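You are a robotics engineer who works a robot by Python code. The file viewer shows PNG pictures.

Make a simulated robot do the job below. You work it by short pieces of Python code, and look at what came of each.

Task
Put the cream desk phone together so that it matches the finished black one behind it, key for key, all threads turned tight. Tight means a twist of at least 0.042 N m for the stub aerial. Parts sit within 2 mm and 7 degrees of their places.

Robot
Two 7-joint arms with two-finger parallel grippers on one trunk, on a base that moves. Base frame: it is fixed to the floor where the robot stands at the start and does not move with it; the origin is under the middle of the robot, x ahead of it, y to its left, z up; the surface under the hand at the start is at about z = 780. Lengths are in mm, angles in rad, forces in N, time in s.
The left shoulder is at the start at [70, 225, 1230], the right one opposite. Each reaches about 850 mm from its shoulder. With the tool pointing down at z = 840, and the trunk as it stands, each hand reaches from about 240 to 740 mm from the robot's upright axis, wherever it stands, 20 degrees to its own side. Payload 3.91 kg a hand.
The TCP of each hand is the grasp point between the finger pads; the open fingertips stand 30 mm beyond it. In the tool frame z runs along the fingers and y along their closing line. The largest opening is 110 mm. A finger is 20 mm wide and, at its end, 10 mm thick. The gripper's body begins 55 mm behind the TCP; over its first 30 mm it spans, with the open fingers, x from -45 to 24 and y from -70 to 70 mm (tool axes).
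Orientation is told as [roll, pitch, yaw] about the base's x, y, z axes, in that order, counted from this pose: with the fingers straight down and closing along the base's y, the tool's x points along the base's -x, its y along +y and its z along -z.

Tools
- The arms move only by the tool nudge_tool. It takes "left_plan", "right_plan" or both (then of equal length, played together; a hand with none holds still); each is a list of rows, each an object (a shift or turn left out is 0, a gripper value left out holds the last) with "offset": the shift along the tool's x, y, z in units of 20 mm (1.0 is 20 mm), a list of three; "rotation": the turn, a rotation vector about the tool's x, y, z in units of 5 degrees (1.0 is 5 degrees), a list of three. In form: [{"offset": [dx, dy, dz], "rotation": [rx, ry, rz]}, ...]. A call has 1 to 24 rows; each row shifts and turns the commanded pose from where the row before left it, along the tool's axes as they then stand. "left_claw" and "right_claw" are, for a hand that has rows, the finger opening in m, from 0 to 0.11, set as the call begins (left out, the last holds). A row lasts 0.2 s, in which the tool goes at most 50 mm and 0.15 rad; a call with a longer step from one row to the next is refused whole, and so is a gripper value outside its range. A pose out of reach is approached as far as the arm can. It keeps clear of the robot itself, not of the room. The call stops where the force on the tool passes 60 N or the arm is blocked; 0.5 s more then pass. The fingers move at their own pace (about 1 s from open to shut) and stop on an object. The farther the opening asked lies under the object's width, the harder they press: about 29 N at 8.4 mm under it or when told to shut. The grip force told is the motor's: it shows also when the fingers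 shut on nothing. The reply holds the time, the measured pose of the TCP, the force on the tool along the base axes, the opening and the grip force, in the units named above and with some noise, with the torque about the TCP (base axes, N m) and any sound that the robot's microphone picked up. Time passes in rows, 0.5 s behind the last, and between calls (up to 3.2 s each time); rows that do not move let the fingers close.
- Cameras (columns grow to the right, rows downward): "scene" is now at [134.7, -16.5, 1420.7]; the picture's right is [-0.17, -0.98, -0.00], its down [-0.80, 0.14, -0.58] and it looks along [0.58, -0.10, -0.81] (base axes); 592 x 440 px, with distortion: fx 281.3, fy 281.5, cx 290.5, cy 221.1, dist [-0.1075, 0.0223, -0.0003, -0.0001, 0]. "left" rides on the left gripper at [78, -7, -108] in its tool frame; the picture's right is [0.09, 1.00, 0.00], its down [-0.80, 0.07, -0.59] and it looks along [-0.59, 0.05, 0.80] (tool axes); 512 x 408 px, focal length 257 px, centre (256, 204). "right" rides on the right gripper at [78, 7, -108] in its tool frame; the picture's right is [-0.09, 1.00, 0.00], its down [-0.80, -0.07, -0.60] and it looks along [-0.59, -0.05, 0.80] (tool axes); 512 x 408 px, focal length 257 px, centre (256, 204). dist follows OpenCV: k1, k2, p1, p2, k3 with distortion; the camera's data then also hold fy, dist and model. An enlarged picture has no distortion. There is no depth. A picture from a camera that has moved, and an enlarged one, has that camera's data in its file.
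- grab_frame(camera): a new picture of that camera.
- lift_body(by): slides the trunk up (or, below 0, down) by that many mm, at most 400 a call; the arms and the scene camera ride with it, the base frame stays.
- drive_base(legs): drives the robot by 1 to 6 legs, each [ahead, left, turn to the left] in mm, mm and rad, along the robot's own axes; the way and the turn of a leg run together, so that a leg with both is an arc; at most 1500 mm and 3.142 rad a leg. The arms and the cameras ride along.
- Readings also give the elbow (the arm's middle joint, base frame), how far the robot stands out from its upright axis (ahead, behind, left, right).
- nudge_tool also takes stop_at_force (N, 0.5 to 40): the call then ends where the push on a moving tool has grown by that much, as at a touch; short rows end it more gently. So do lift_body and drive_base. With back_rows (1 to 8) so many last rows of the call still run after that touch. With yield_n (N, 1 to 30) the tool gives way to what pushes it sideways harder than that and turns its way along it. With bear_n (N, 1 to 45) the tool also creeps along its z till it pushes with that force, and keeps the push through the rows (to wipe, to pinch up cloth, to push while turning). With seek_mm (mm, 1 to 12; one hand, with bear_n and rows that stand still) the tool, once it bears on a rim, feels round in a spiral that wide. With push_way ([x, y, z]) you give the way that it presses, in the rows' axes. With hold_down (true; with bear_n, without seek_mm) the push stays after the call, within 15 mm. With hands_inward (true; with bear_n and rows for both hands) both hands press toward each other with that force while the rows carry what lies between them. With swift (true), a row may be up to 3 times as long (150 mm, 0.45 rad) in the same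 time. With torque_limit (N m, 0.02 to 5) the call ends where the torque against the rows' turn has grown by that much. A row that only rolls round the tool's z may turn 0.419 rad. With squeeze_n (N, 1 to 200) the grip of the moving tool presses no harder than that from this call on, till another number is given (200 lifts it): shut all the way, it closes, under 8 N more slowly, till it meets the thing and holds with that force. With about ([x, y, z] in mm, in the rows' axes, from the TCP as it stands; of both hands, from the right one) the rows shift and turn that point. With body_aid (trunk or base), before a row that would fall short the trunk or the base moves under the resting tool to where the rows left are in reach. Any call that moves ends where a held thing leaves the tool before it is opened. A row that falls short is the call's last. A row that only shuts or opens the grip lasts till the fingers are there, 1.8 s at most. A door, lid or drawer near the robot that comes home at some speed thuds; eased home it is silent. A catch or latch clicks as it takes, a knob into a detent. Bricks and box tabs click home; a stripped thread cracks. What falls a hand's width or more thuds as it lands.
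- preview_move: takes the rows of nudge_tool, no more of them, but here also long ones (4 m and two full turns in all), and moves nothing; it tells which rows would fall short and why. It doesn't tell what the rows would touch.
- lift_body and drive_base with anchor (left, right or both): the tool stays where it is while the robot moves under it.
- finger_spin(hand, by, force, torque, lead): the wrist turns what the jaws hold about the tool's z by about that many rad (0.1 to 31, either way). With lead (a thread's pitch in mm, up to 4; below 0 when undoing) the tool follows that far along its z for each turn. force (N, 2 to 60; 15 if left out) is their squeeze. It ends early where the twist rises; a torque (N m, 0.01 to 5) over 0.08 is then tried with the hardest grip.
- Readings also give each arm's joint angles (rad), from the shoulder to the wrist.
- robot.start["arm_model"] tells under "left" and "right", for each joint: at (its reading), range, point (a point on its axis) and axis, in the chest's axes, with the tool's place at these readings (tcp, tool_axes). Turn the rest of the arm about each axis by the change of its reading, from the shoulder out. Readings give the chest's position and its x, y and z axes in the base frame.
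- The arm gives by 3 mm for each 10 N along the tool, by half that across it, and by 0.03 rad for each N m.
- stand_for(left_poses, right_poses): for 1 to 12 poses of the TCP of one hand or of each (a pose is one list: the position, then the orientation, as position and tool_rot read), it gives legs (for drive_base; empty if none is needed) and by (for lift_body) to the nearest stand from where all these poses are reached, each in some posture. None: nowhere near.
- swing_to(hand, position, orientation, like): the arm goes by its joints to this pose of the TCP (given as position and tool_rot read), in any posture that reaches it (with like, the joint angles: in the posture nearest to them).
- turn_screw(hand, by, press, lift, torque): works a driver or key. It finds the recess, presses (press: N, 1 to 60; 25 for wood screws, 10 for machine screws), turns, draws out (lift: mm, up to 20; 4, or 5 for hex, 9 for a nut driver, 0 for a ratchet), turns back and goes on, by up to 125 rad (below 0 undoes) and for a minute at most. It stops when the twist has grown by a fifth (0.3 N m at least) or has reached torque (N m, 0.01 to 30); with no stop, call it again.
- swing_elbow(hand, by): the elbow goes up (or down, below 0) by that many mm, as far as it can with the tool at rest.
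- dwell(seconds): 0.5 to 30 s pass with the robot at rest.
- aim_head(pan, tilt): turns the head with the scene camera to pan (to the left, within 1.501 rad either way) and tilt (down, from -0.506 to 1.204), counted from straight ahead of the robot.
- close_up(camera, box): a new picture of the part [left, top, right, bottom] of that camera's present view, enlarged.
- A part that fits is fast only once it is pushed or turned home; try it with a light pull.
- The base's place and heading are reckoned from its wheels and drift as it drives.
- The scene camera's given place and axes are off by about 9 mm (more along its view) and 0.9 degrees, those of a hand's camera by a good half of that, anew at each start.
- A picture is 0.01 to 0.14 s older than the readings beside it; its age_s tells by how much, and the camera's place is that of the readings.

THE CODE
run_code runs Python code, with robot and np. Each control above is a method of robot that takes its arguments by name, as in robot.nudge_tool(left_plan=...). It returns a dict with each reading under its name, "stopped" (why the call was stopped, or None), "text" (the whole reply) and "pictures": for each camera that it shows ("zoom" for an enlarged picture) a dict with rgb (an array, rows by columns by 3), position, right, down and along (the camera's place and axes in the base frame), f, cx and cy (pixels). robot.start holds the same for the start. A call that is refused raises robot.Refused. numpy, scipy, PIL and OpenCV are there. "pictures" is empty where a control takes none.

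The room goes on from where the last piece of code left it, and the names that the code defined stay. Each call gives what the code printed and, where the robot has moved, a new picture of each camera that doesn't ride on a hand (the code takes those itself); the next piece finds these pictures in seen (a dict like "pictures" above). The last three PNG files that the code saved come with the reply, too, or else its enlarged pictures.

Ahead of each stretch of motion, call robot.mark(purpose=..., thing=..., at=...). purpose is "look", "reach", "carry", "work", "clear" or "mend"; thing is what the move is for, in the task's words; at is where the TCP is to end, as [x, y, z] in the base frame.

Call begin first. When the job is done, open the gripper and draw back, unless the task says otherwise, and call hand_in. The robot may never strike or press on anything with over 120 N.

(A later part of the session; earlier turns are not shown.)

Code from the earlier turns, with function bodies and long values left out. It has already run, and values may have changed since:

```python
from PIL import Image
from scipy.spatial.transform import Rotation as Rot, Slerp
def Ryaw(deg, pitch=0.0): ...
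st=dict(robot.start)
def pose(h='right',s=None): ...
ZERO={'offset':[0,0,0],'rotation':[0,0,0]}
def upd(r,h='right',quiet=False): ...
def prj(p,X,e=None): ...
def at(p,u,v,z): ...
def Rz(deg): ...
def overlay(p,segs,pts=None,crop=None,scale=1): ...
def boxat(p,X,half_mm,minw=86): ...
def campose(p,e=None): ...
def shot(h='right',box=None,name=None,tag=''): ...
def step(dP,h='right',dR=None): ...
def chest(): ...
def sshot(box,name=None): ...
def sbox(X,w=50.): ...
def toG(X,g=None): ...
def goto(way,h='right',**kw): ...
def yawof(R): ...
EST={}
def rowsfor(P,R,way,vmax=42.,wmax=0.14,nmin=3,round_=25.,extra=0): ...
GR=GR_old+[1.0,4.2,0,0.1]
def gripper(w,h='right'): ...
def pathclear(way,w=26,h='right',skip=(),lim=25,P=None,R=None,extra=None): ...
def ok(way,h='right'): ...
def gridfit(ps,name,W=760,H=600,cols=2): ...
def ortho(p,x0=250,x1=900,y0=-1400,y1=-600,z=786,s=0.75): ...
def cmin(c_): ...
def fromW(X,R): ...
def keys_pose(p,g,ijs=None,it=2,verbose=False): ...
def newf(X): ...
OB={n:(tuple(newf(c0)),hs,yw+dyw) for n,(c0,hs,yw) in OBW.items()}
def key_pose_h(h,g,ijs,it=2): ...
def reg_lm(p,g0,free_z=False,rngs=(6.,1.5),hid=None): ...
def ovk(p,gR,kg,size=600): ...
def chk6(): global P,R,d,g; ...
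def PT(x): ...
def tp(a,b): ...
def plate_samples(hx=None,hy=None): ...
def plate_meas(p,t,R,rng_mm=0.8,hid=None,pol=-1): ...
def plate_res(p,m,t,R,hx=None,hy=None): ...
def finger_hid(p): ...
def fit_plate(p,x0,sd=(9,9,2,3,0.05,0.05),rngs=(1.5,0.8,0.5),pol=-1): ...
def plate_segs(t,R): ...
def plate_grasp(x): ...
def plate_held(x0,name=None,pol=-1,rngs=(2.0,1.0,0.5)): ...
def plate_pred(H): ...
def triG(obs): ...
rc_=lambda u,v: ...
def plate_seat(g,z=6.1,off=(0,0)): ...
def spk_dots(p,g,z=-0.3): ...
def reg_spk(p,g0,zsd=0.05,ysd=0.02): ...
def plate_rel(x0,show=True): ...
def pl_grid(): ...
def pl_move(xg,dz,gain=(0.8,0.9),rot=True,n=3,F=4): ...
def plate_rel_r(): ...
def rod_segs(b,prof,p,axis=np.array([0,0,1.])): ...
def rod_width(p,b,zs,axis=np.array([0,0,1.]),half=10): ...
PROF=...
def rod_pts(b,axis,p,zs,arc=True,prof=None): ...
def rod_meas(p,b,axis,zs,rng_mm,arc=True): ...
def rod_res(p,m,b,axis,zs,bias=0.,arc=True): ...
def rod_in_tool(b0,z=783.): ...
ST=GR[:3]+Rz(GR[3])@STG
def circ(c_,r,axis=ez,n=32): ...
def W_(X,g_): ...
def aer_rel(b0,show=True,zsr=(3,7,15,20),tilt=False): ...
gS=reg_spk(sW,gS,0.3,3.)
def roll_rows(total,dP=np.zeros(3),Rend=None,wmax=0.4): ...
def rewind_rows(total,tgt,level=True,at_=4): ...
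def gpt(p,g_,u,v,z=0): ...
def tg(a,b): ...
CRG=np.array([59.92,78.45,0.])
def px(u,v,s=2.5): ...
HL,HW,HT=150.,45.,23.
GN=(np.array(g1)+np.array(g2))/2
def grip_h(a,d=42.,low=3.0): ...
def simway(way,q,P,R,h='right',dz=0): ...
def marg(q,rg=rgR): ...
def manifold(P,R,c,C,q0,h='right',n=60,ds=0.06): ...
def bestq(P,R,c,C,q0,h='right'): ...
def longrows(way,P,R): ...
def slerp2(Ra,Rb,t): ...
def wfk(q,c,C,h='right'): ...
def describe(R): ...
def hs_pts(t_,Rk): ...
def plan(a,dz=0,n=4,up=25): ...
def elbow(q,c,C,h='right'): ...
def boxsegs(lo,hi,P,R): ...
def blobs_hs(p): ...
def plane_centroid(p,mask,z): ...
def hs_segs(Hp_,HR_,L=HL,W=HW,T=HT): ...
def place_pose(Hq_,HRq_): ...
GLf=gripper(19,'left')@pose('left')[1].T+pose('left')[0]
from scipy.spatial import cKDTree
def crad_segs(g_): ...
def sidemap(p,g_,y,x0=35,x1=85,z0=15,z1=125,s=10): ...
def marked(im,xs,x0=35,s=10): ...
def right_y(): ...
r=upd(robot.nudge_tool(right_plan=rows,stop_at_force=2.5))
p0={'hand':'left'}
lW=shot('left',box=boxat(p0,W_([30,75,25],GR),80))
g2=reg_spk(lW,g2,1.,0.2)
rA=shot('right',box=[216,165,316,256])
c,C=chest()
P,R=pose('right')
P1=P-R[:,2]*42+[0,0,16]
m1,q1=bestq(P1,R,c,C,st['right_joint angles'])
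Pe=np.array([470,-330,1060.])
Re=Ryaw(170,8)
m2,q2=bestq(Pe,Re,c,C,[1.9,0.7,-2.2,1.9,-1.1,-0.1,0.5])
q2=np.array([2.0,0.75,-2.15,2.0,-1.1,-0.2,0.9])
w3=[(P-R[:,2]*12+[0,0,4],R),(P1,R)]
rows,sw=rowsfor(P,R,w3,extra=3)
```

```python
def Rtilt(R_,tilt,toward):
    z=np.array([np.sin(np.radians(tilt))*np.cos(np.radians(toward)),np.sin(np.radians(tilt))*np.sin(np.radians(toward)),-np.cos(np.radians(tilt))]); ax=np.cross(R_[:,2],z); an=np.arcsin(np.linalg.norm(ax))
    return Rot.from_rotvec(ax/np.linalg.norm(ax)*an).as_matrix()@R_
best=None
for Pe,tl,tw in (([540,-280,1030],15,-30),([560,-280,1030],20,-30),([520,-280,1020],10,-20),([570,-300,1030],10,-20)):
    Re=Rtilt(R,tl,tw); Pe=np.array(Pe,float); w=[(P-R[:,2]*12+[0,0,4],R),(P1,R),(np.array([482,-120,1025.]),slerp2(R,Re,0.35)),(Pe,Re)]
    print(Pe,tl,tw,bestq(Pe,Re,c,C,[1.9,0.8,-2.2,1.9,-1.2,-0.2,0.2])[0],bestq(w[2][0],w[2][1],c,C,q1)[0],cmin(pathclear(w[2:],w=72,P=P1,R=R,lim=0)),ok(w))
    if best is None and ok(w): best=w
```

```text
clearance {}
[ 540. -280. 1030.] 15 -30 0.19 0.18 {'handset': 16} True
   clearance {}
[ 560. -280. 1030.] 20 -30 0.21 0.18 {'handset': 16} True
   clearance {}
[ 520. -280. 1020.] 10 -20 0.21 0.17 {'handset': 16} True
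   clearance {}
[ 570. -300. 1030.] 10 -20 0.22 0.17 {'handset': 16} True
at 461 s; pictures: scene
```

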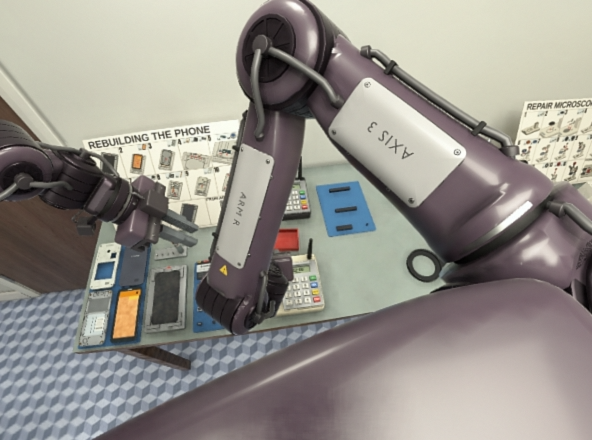

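```python
w3=best
robot.mark(purpose='clear',thing='handset',at=w3[-1][0].round(1).tolist())
r=upd(robot.nudge_tool(right_plan=[ZERO],right_claw=0.076))
if st['right_width']>70:
    EST['right']=P
    r=goto(w3,'right',vmax=34,round_=14.)
    p0={'hand':'left'}; p0['TP'],p0['TR']=pose('left'); lW=shot('left',box=boxat(p0,W_([40,45,40],GR),125))
    sF=sshot([215,140,345,325]); sP=sshot(sbox(W_([40,25,45],GR),116)); sK=sshot(sbox([765,-120,860],100)); pr=shot('right')
    gridfit([sP,sK,lW,pr],'a.png',W=950,H=740)
```

```text
t 461.7 right [480.1, -62.9, 941.9] [  0.11  41.83 176.64] w 76.3 grip 0.0 F [-0.4, 0.4, 0.2] q [ 1.81 -0.22 -2.44  2.05 -1.28 -0.59  1.07] STOP: None
    ["right joints allow a turn about the tool's z of: [1.92, -0.873]"]
t 465.1 right [539.1, -281.2, 1030.6] [  5.96  14.04 174.81] w 76.3 grip 0.0 F [-0.5, 1.0, -0.1] q [ 2.1   1.14 -2.31  2.22 -1.3  -0.24 -0.19] STOP: None
    ["right joints allow a turn about the tool's z of: [3.142, -2.793]"]
   err [-0.9 -1.2  0.6]
at 465 s; pictures: scene, a.png
```

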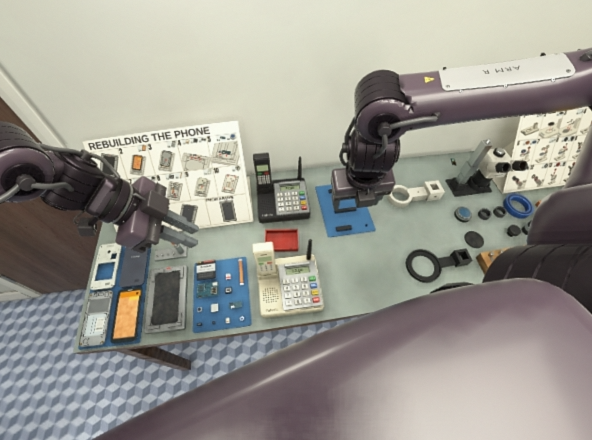

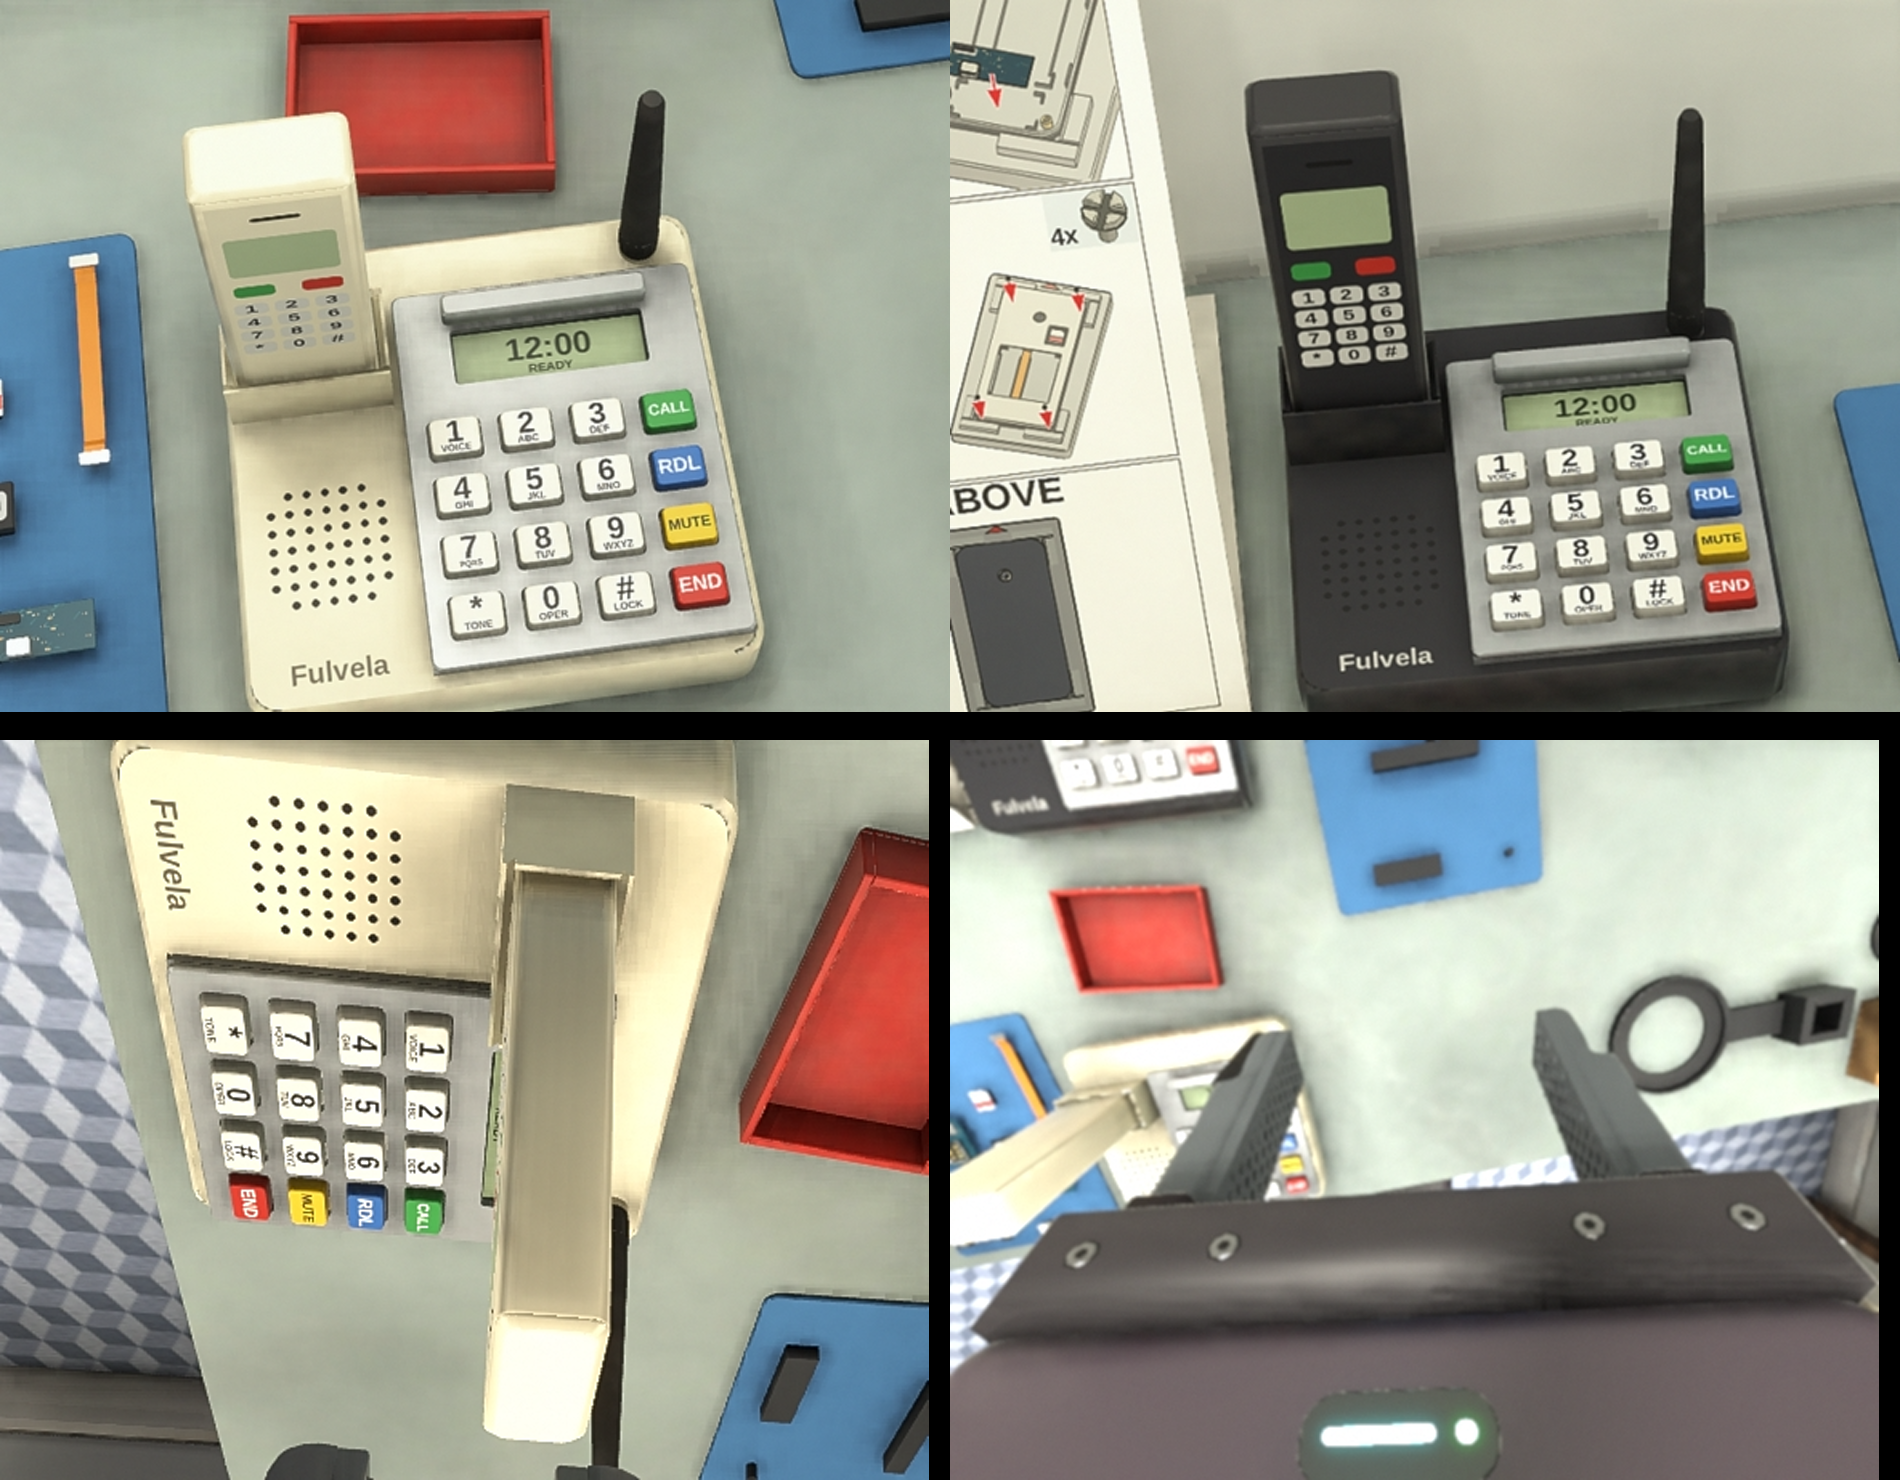

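```python
sW=sshot(sbox(GR[:3]+[30,10,0],76)); g1=reg_spk(sW,gS,1.,0.2)
lW=shot('left',box=boxat(p0,W_([30,75,25],GR),80)); g2=reg_spk(lW,g2,1.,0.2)
sHq=sshot(sbox(W_([55,78,85],GR),60)); lHq=shot('left',box=boxat(p0,W_([60,85,85],GR),110))
def hs_in(g_): return hs_segs(W_(CRG+[0,0,HL/2],g_),Rz(g_[3])@np.array([[0,0,-1],[-1,0,0],[0,1,0.]]))
def onx(p,g_,u,v,x):
    o=toG(campose(p)[0],g_); d=toG(at(p,u,v,g_[2]),g_)-o; return o+d*(x-o[0])/d[0]
b=blobs_hs(sHq); im=np.asarray(sHq['rgb']).astype(np.float32)
mk=dict(red=(im[...,0]-im[...,1]>60),green=(im[...,1]-im[...,0]>40)&(im[...,1]-im[...,2]>30))
for n,y in(('red',68.45),('green',88.45)):
    u0=prj(sHq,W_([48.4,y,89.3],g1)); v,u=np.nonzero(mk[n]); k=np.hypot(u-u0[0],v-u0[1])<45; print(n,onx(sHq,g1,u[k].mean(),v[k].mean(),48.4).round(2),'expected',[48.4,y,89.3])
mA=sidemap(lHq,g2,98.,z0=-5,z1=160,s=6)
sA_=sshot(sbox(ST+[0,0,10],30)); b0=np.array([90.0,-35.7,3.1])
gridfit([overlay(sHq,hs_in(g1),scale=1.5),overlay(lHq,hs_in(g2),scale=1.5),marked(mA,(47.6,72.25),s=6),overlay(sA_,rod_segs(W_(b0,g1),PROF,sA_),scale=1.5),sshot(sbox([815,-189,815],30))],'a.png',W=640,H=560,cols=3)
```

```text
spk scene [ 434.87 -140.71  809.78   -3.34] 45 0.01
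   spk left [ 435.23 -139.97  809.67   -3.24] 45 0.02
red [48.4  68.5  89.13] expected [48.4, 68.45, 89.3]
green [48.4  88.5  89.16] expected [48.4, 88.45, 89.3]
at 465 s; pictures: a.png
```

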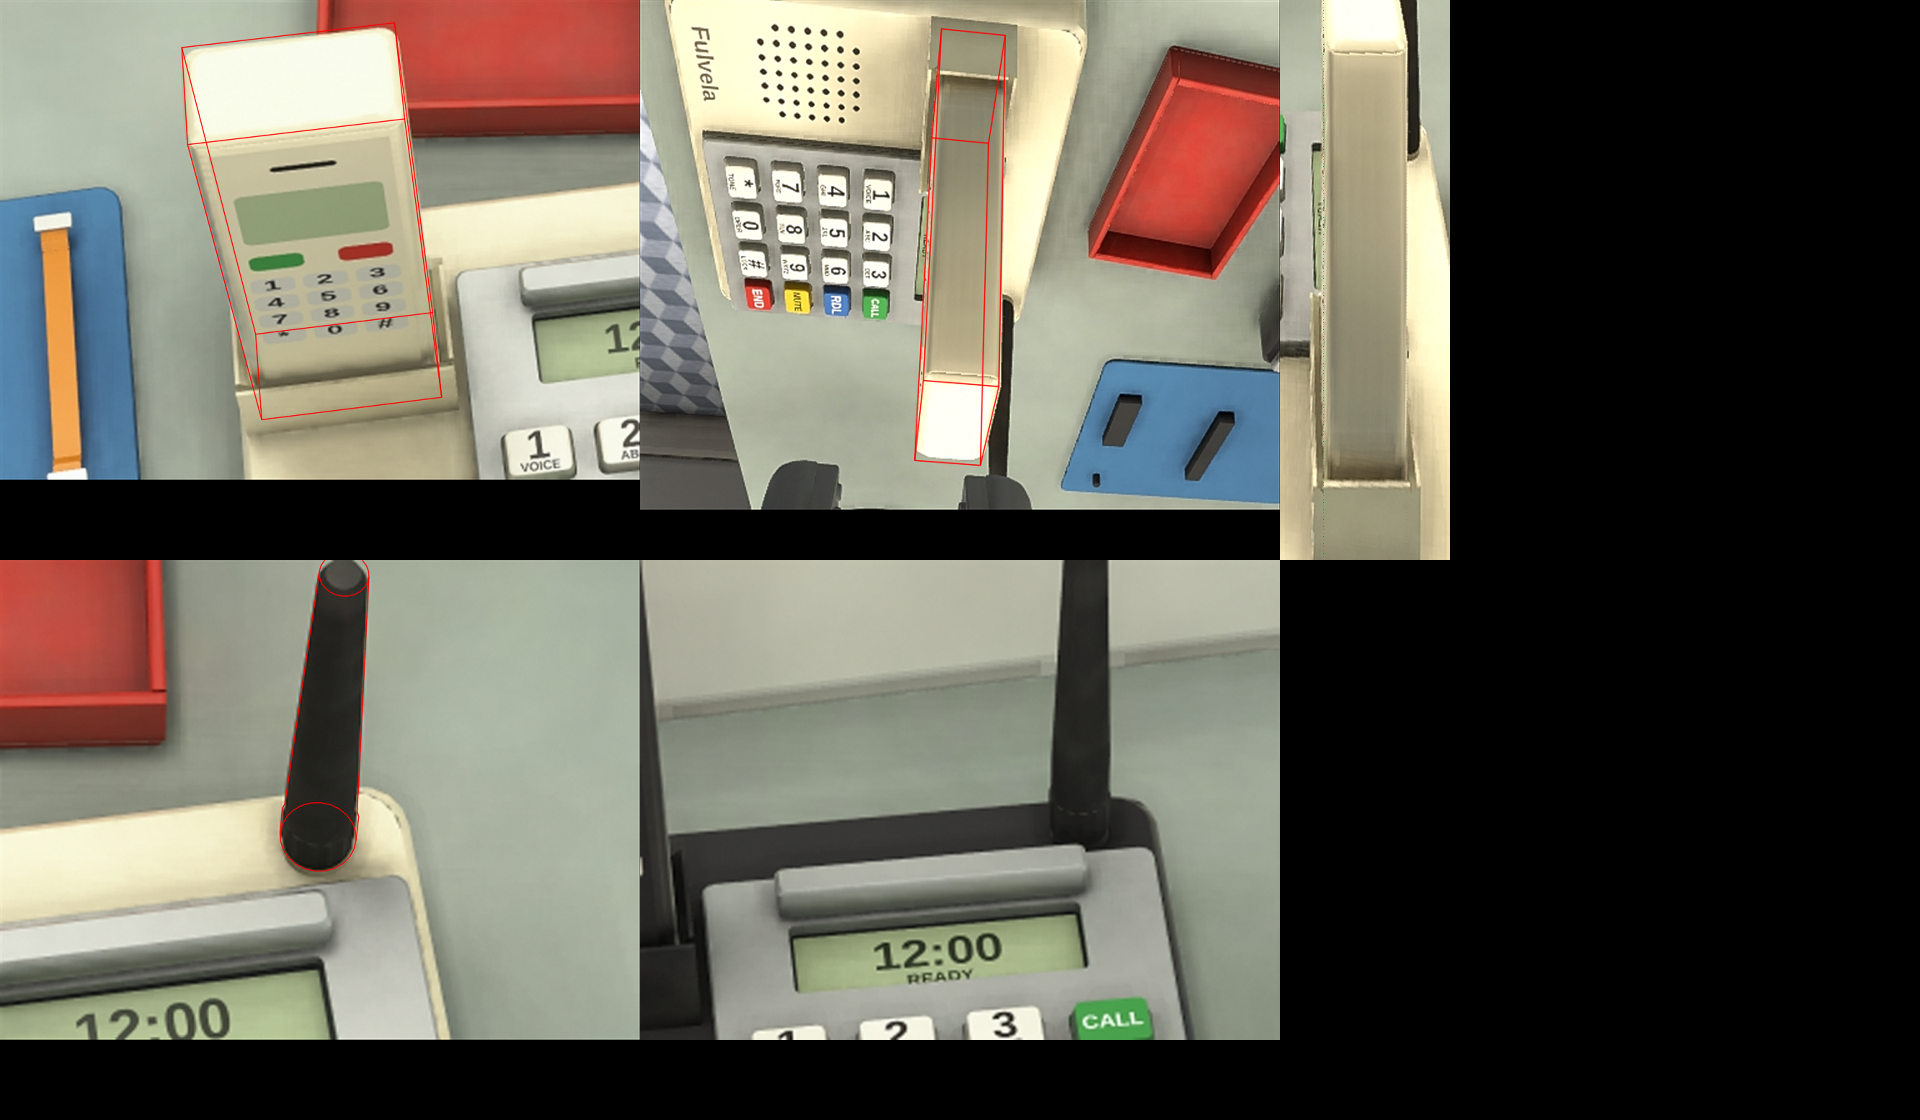

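```python
s0=dict(robot.start['pictures']['scene']); s0['hand']='scene'
s1=shot('scene')
A=ortho(s0,x0=300,x1=950,y0=-900,y1=450,z=786,s=1.3); B=ortho(s1,x0=305,x1=955,y0=-897,y1=453,z=786,s=1.3)
Image.fromarray(np.vstack([A,B])).save('a.png')
p0={'hand':'left'}; p0['TP'],p0['TR']=pose('left'); lK=shot('left',box=boxat(p0,np.array([770,-120,860.]),130)); gridfit([lK],'b.png',W=900,H=720,cols=1)
print(st['left_width'],st['right_width'],st['left_position'],st['right_position'])
```

```text
18.8 76.3 [489.3, 71.3, 1085.0] [539.1, -281.2, 1030.6]
at 465 s; pictures: a.png, b.png
```

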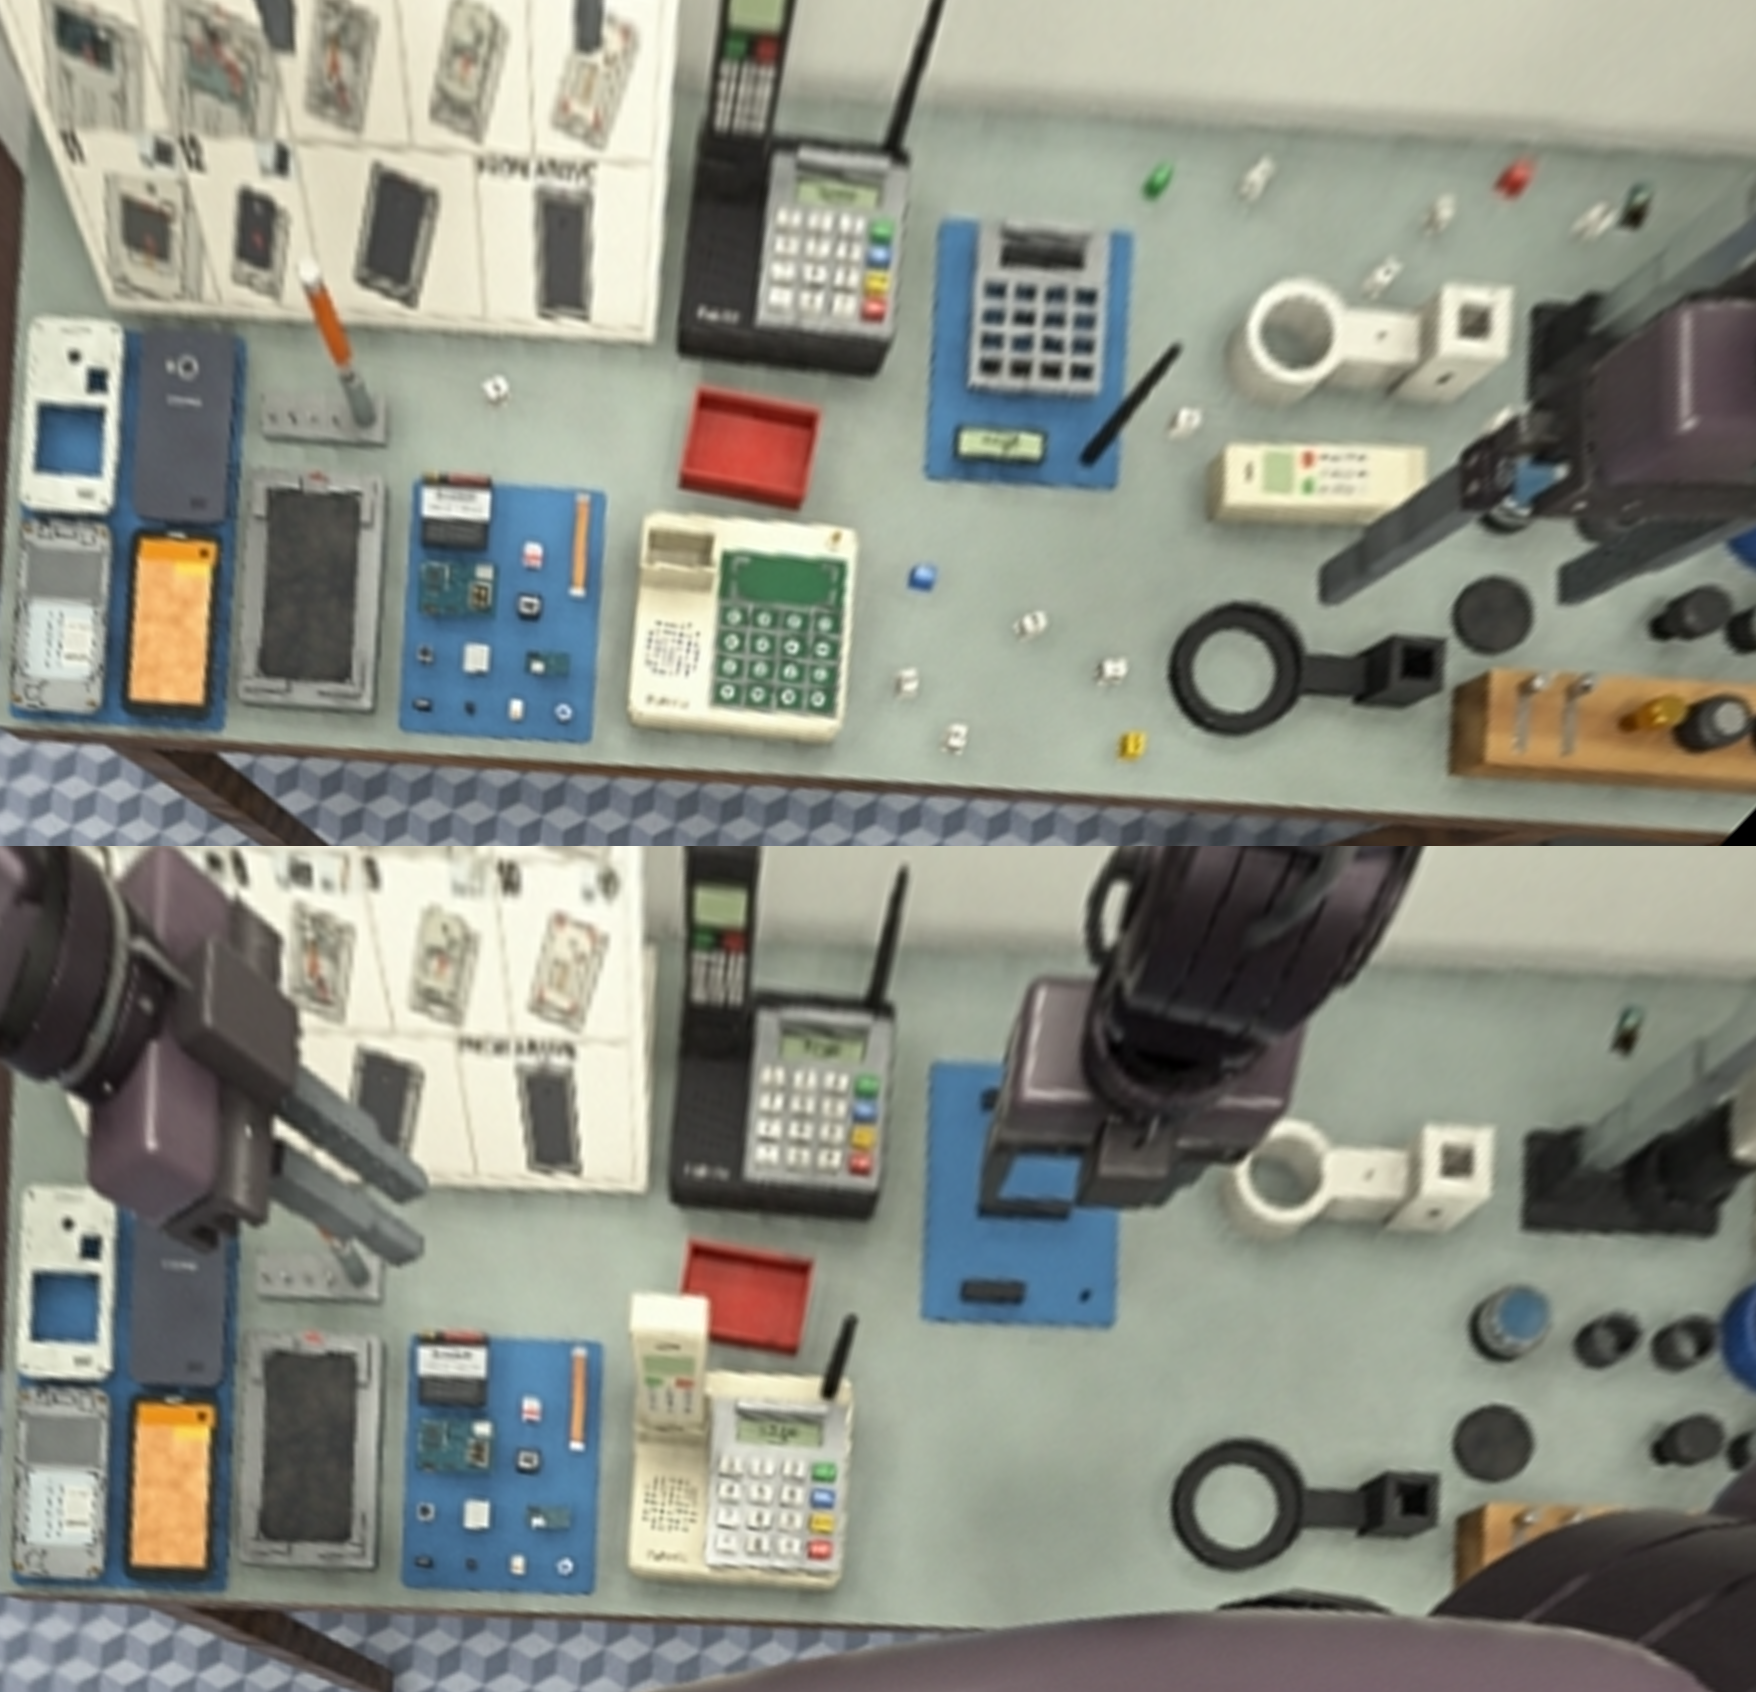

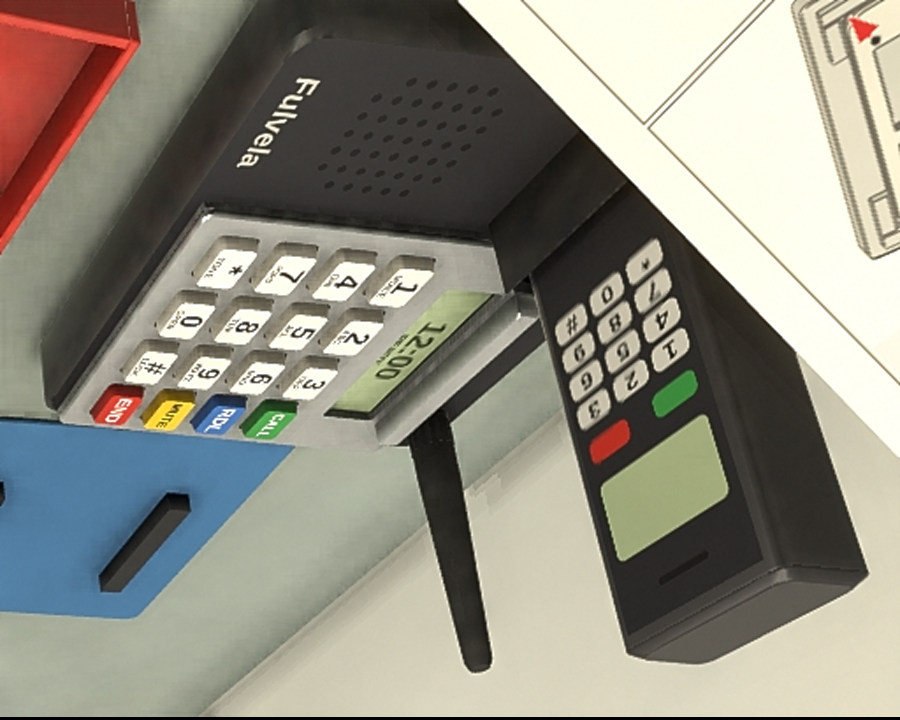

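Request:
hand_in()

```text
Handed in.
```

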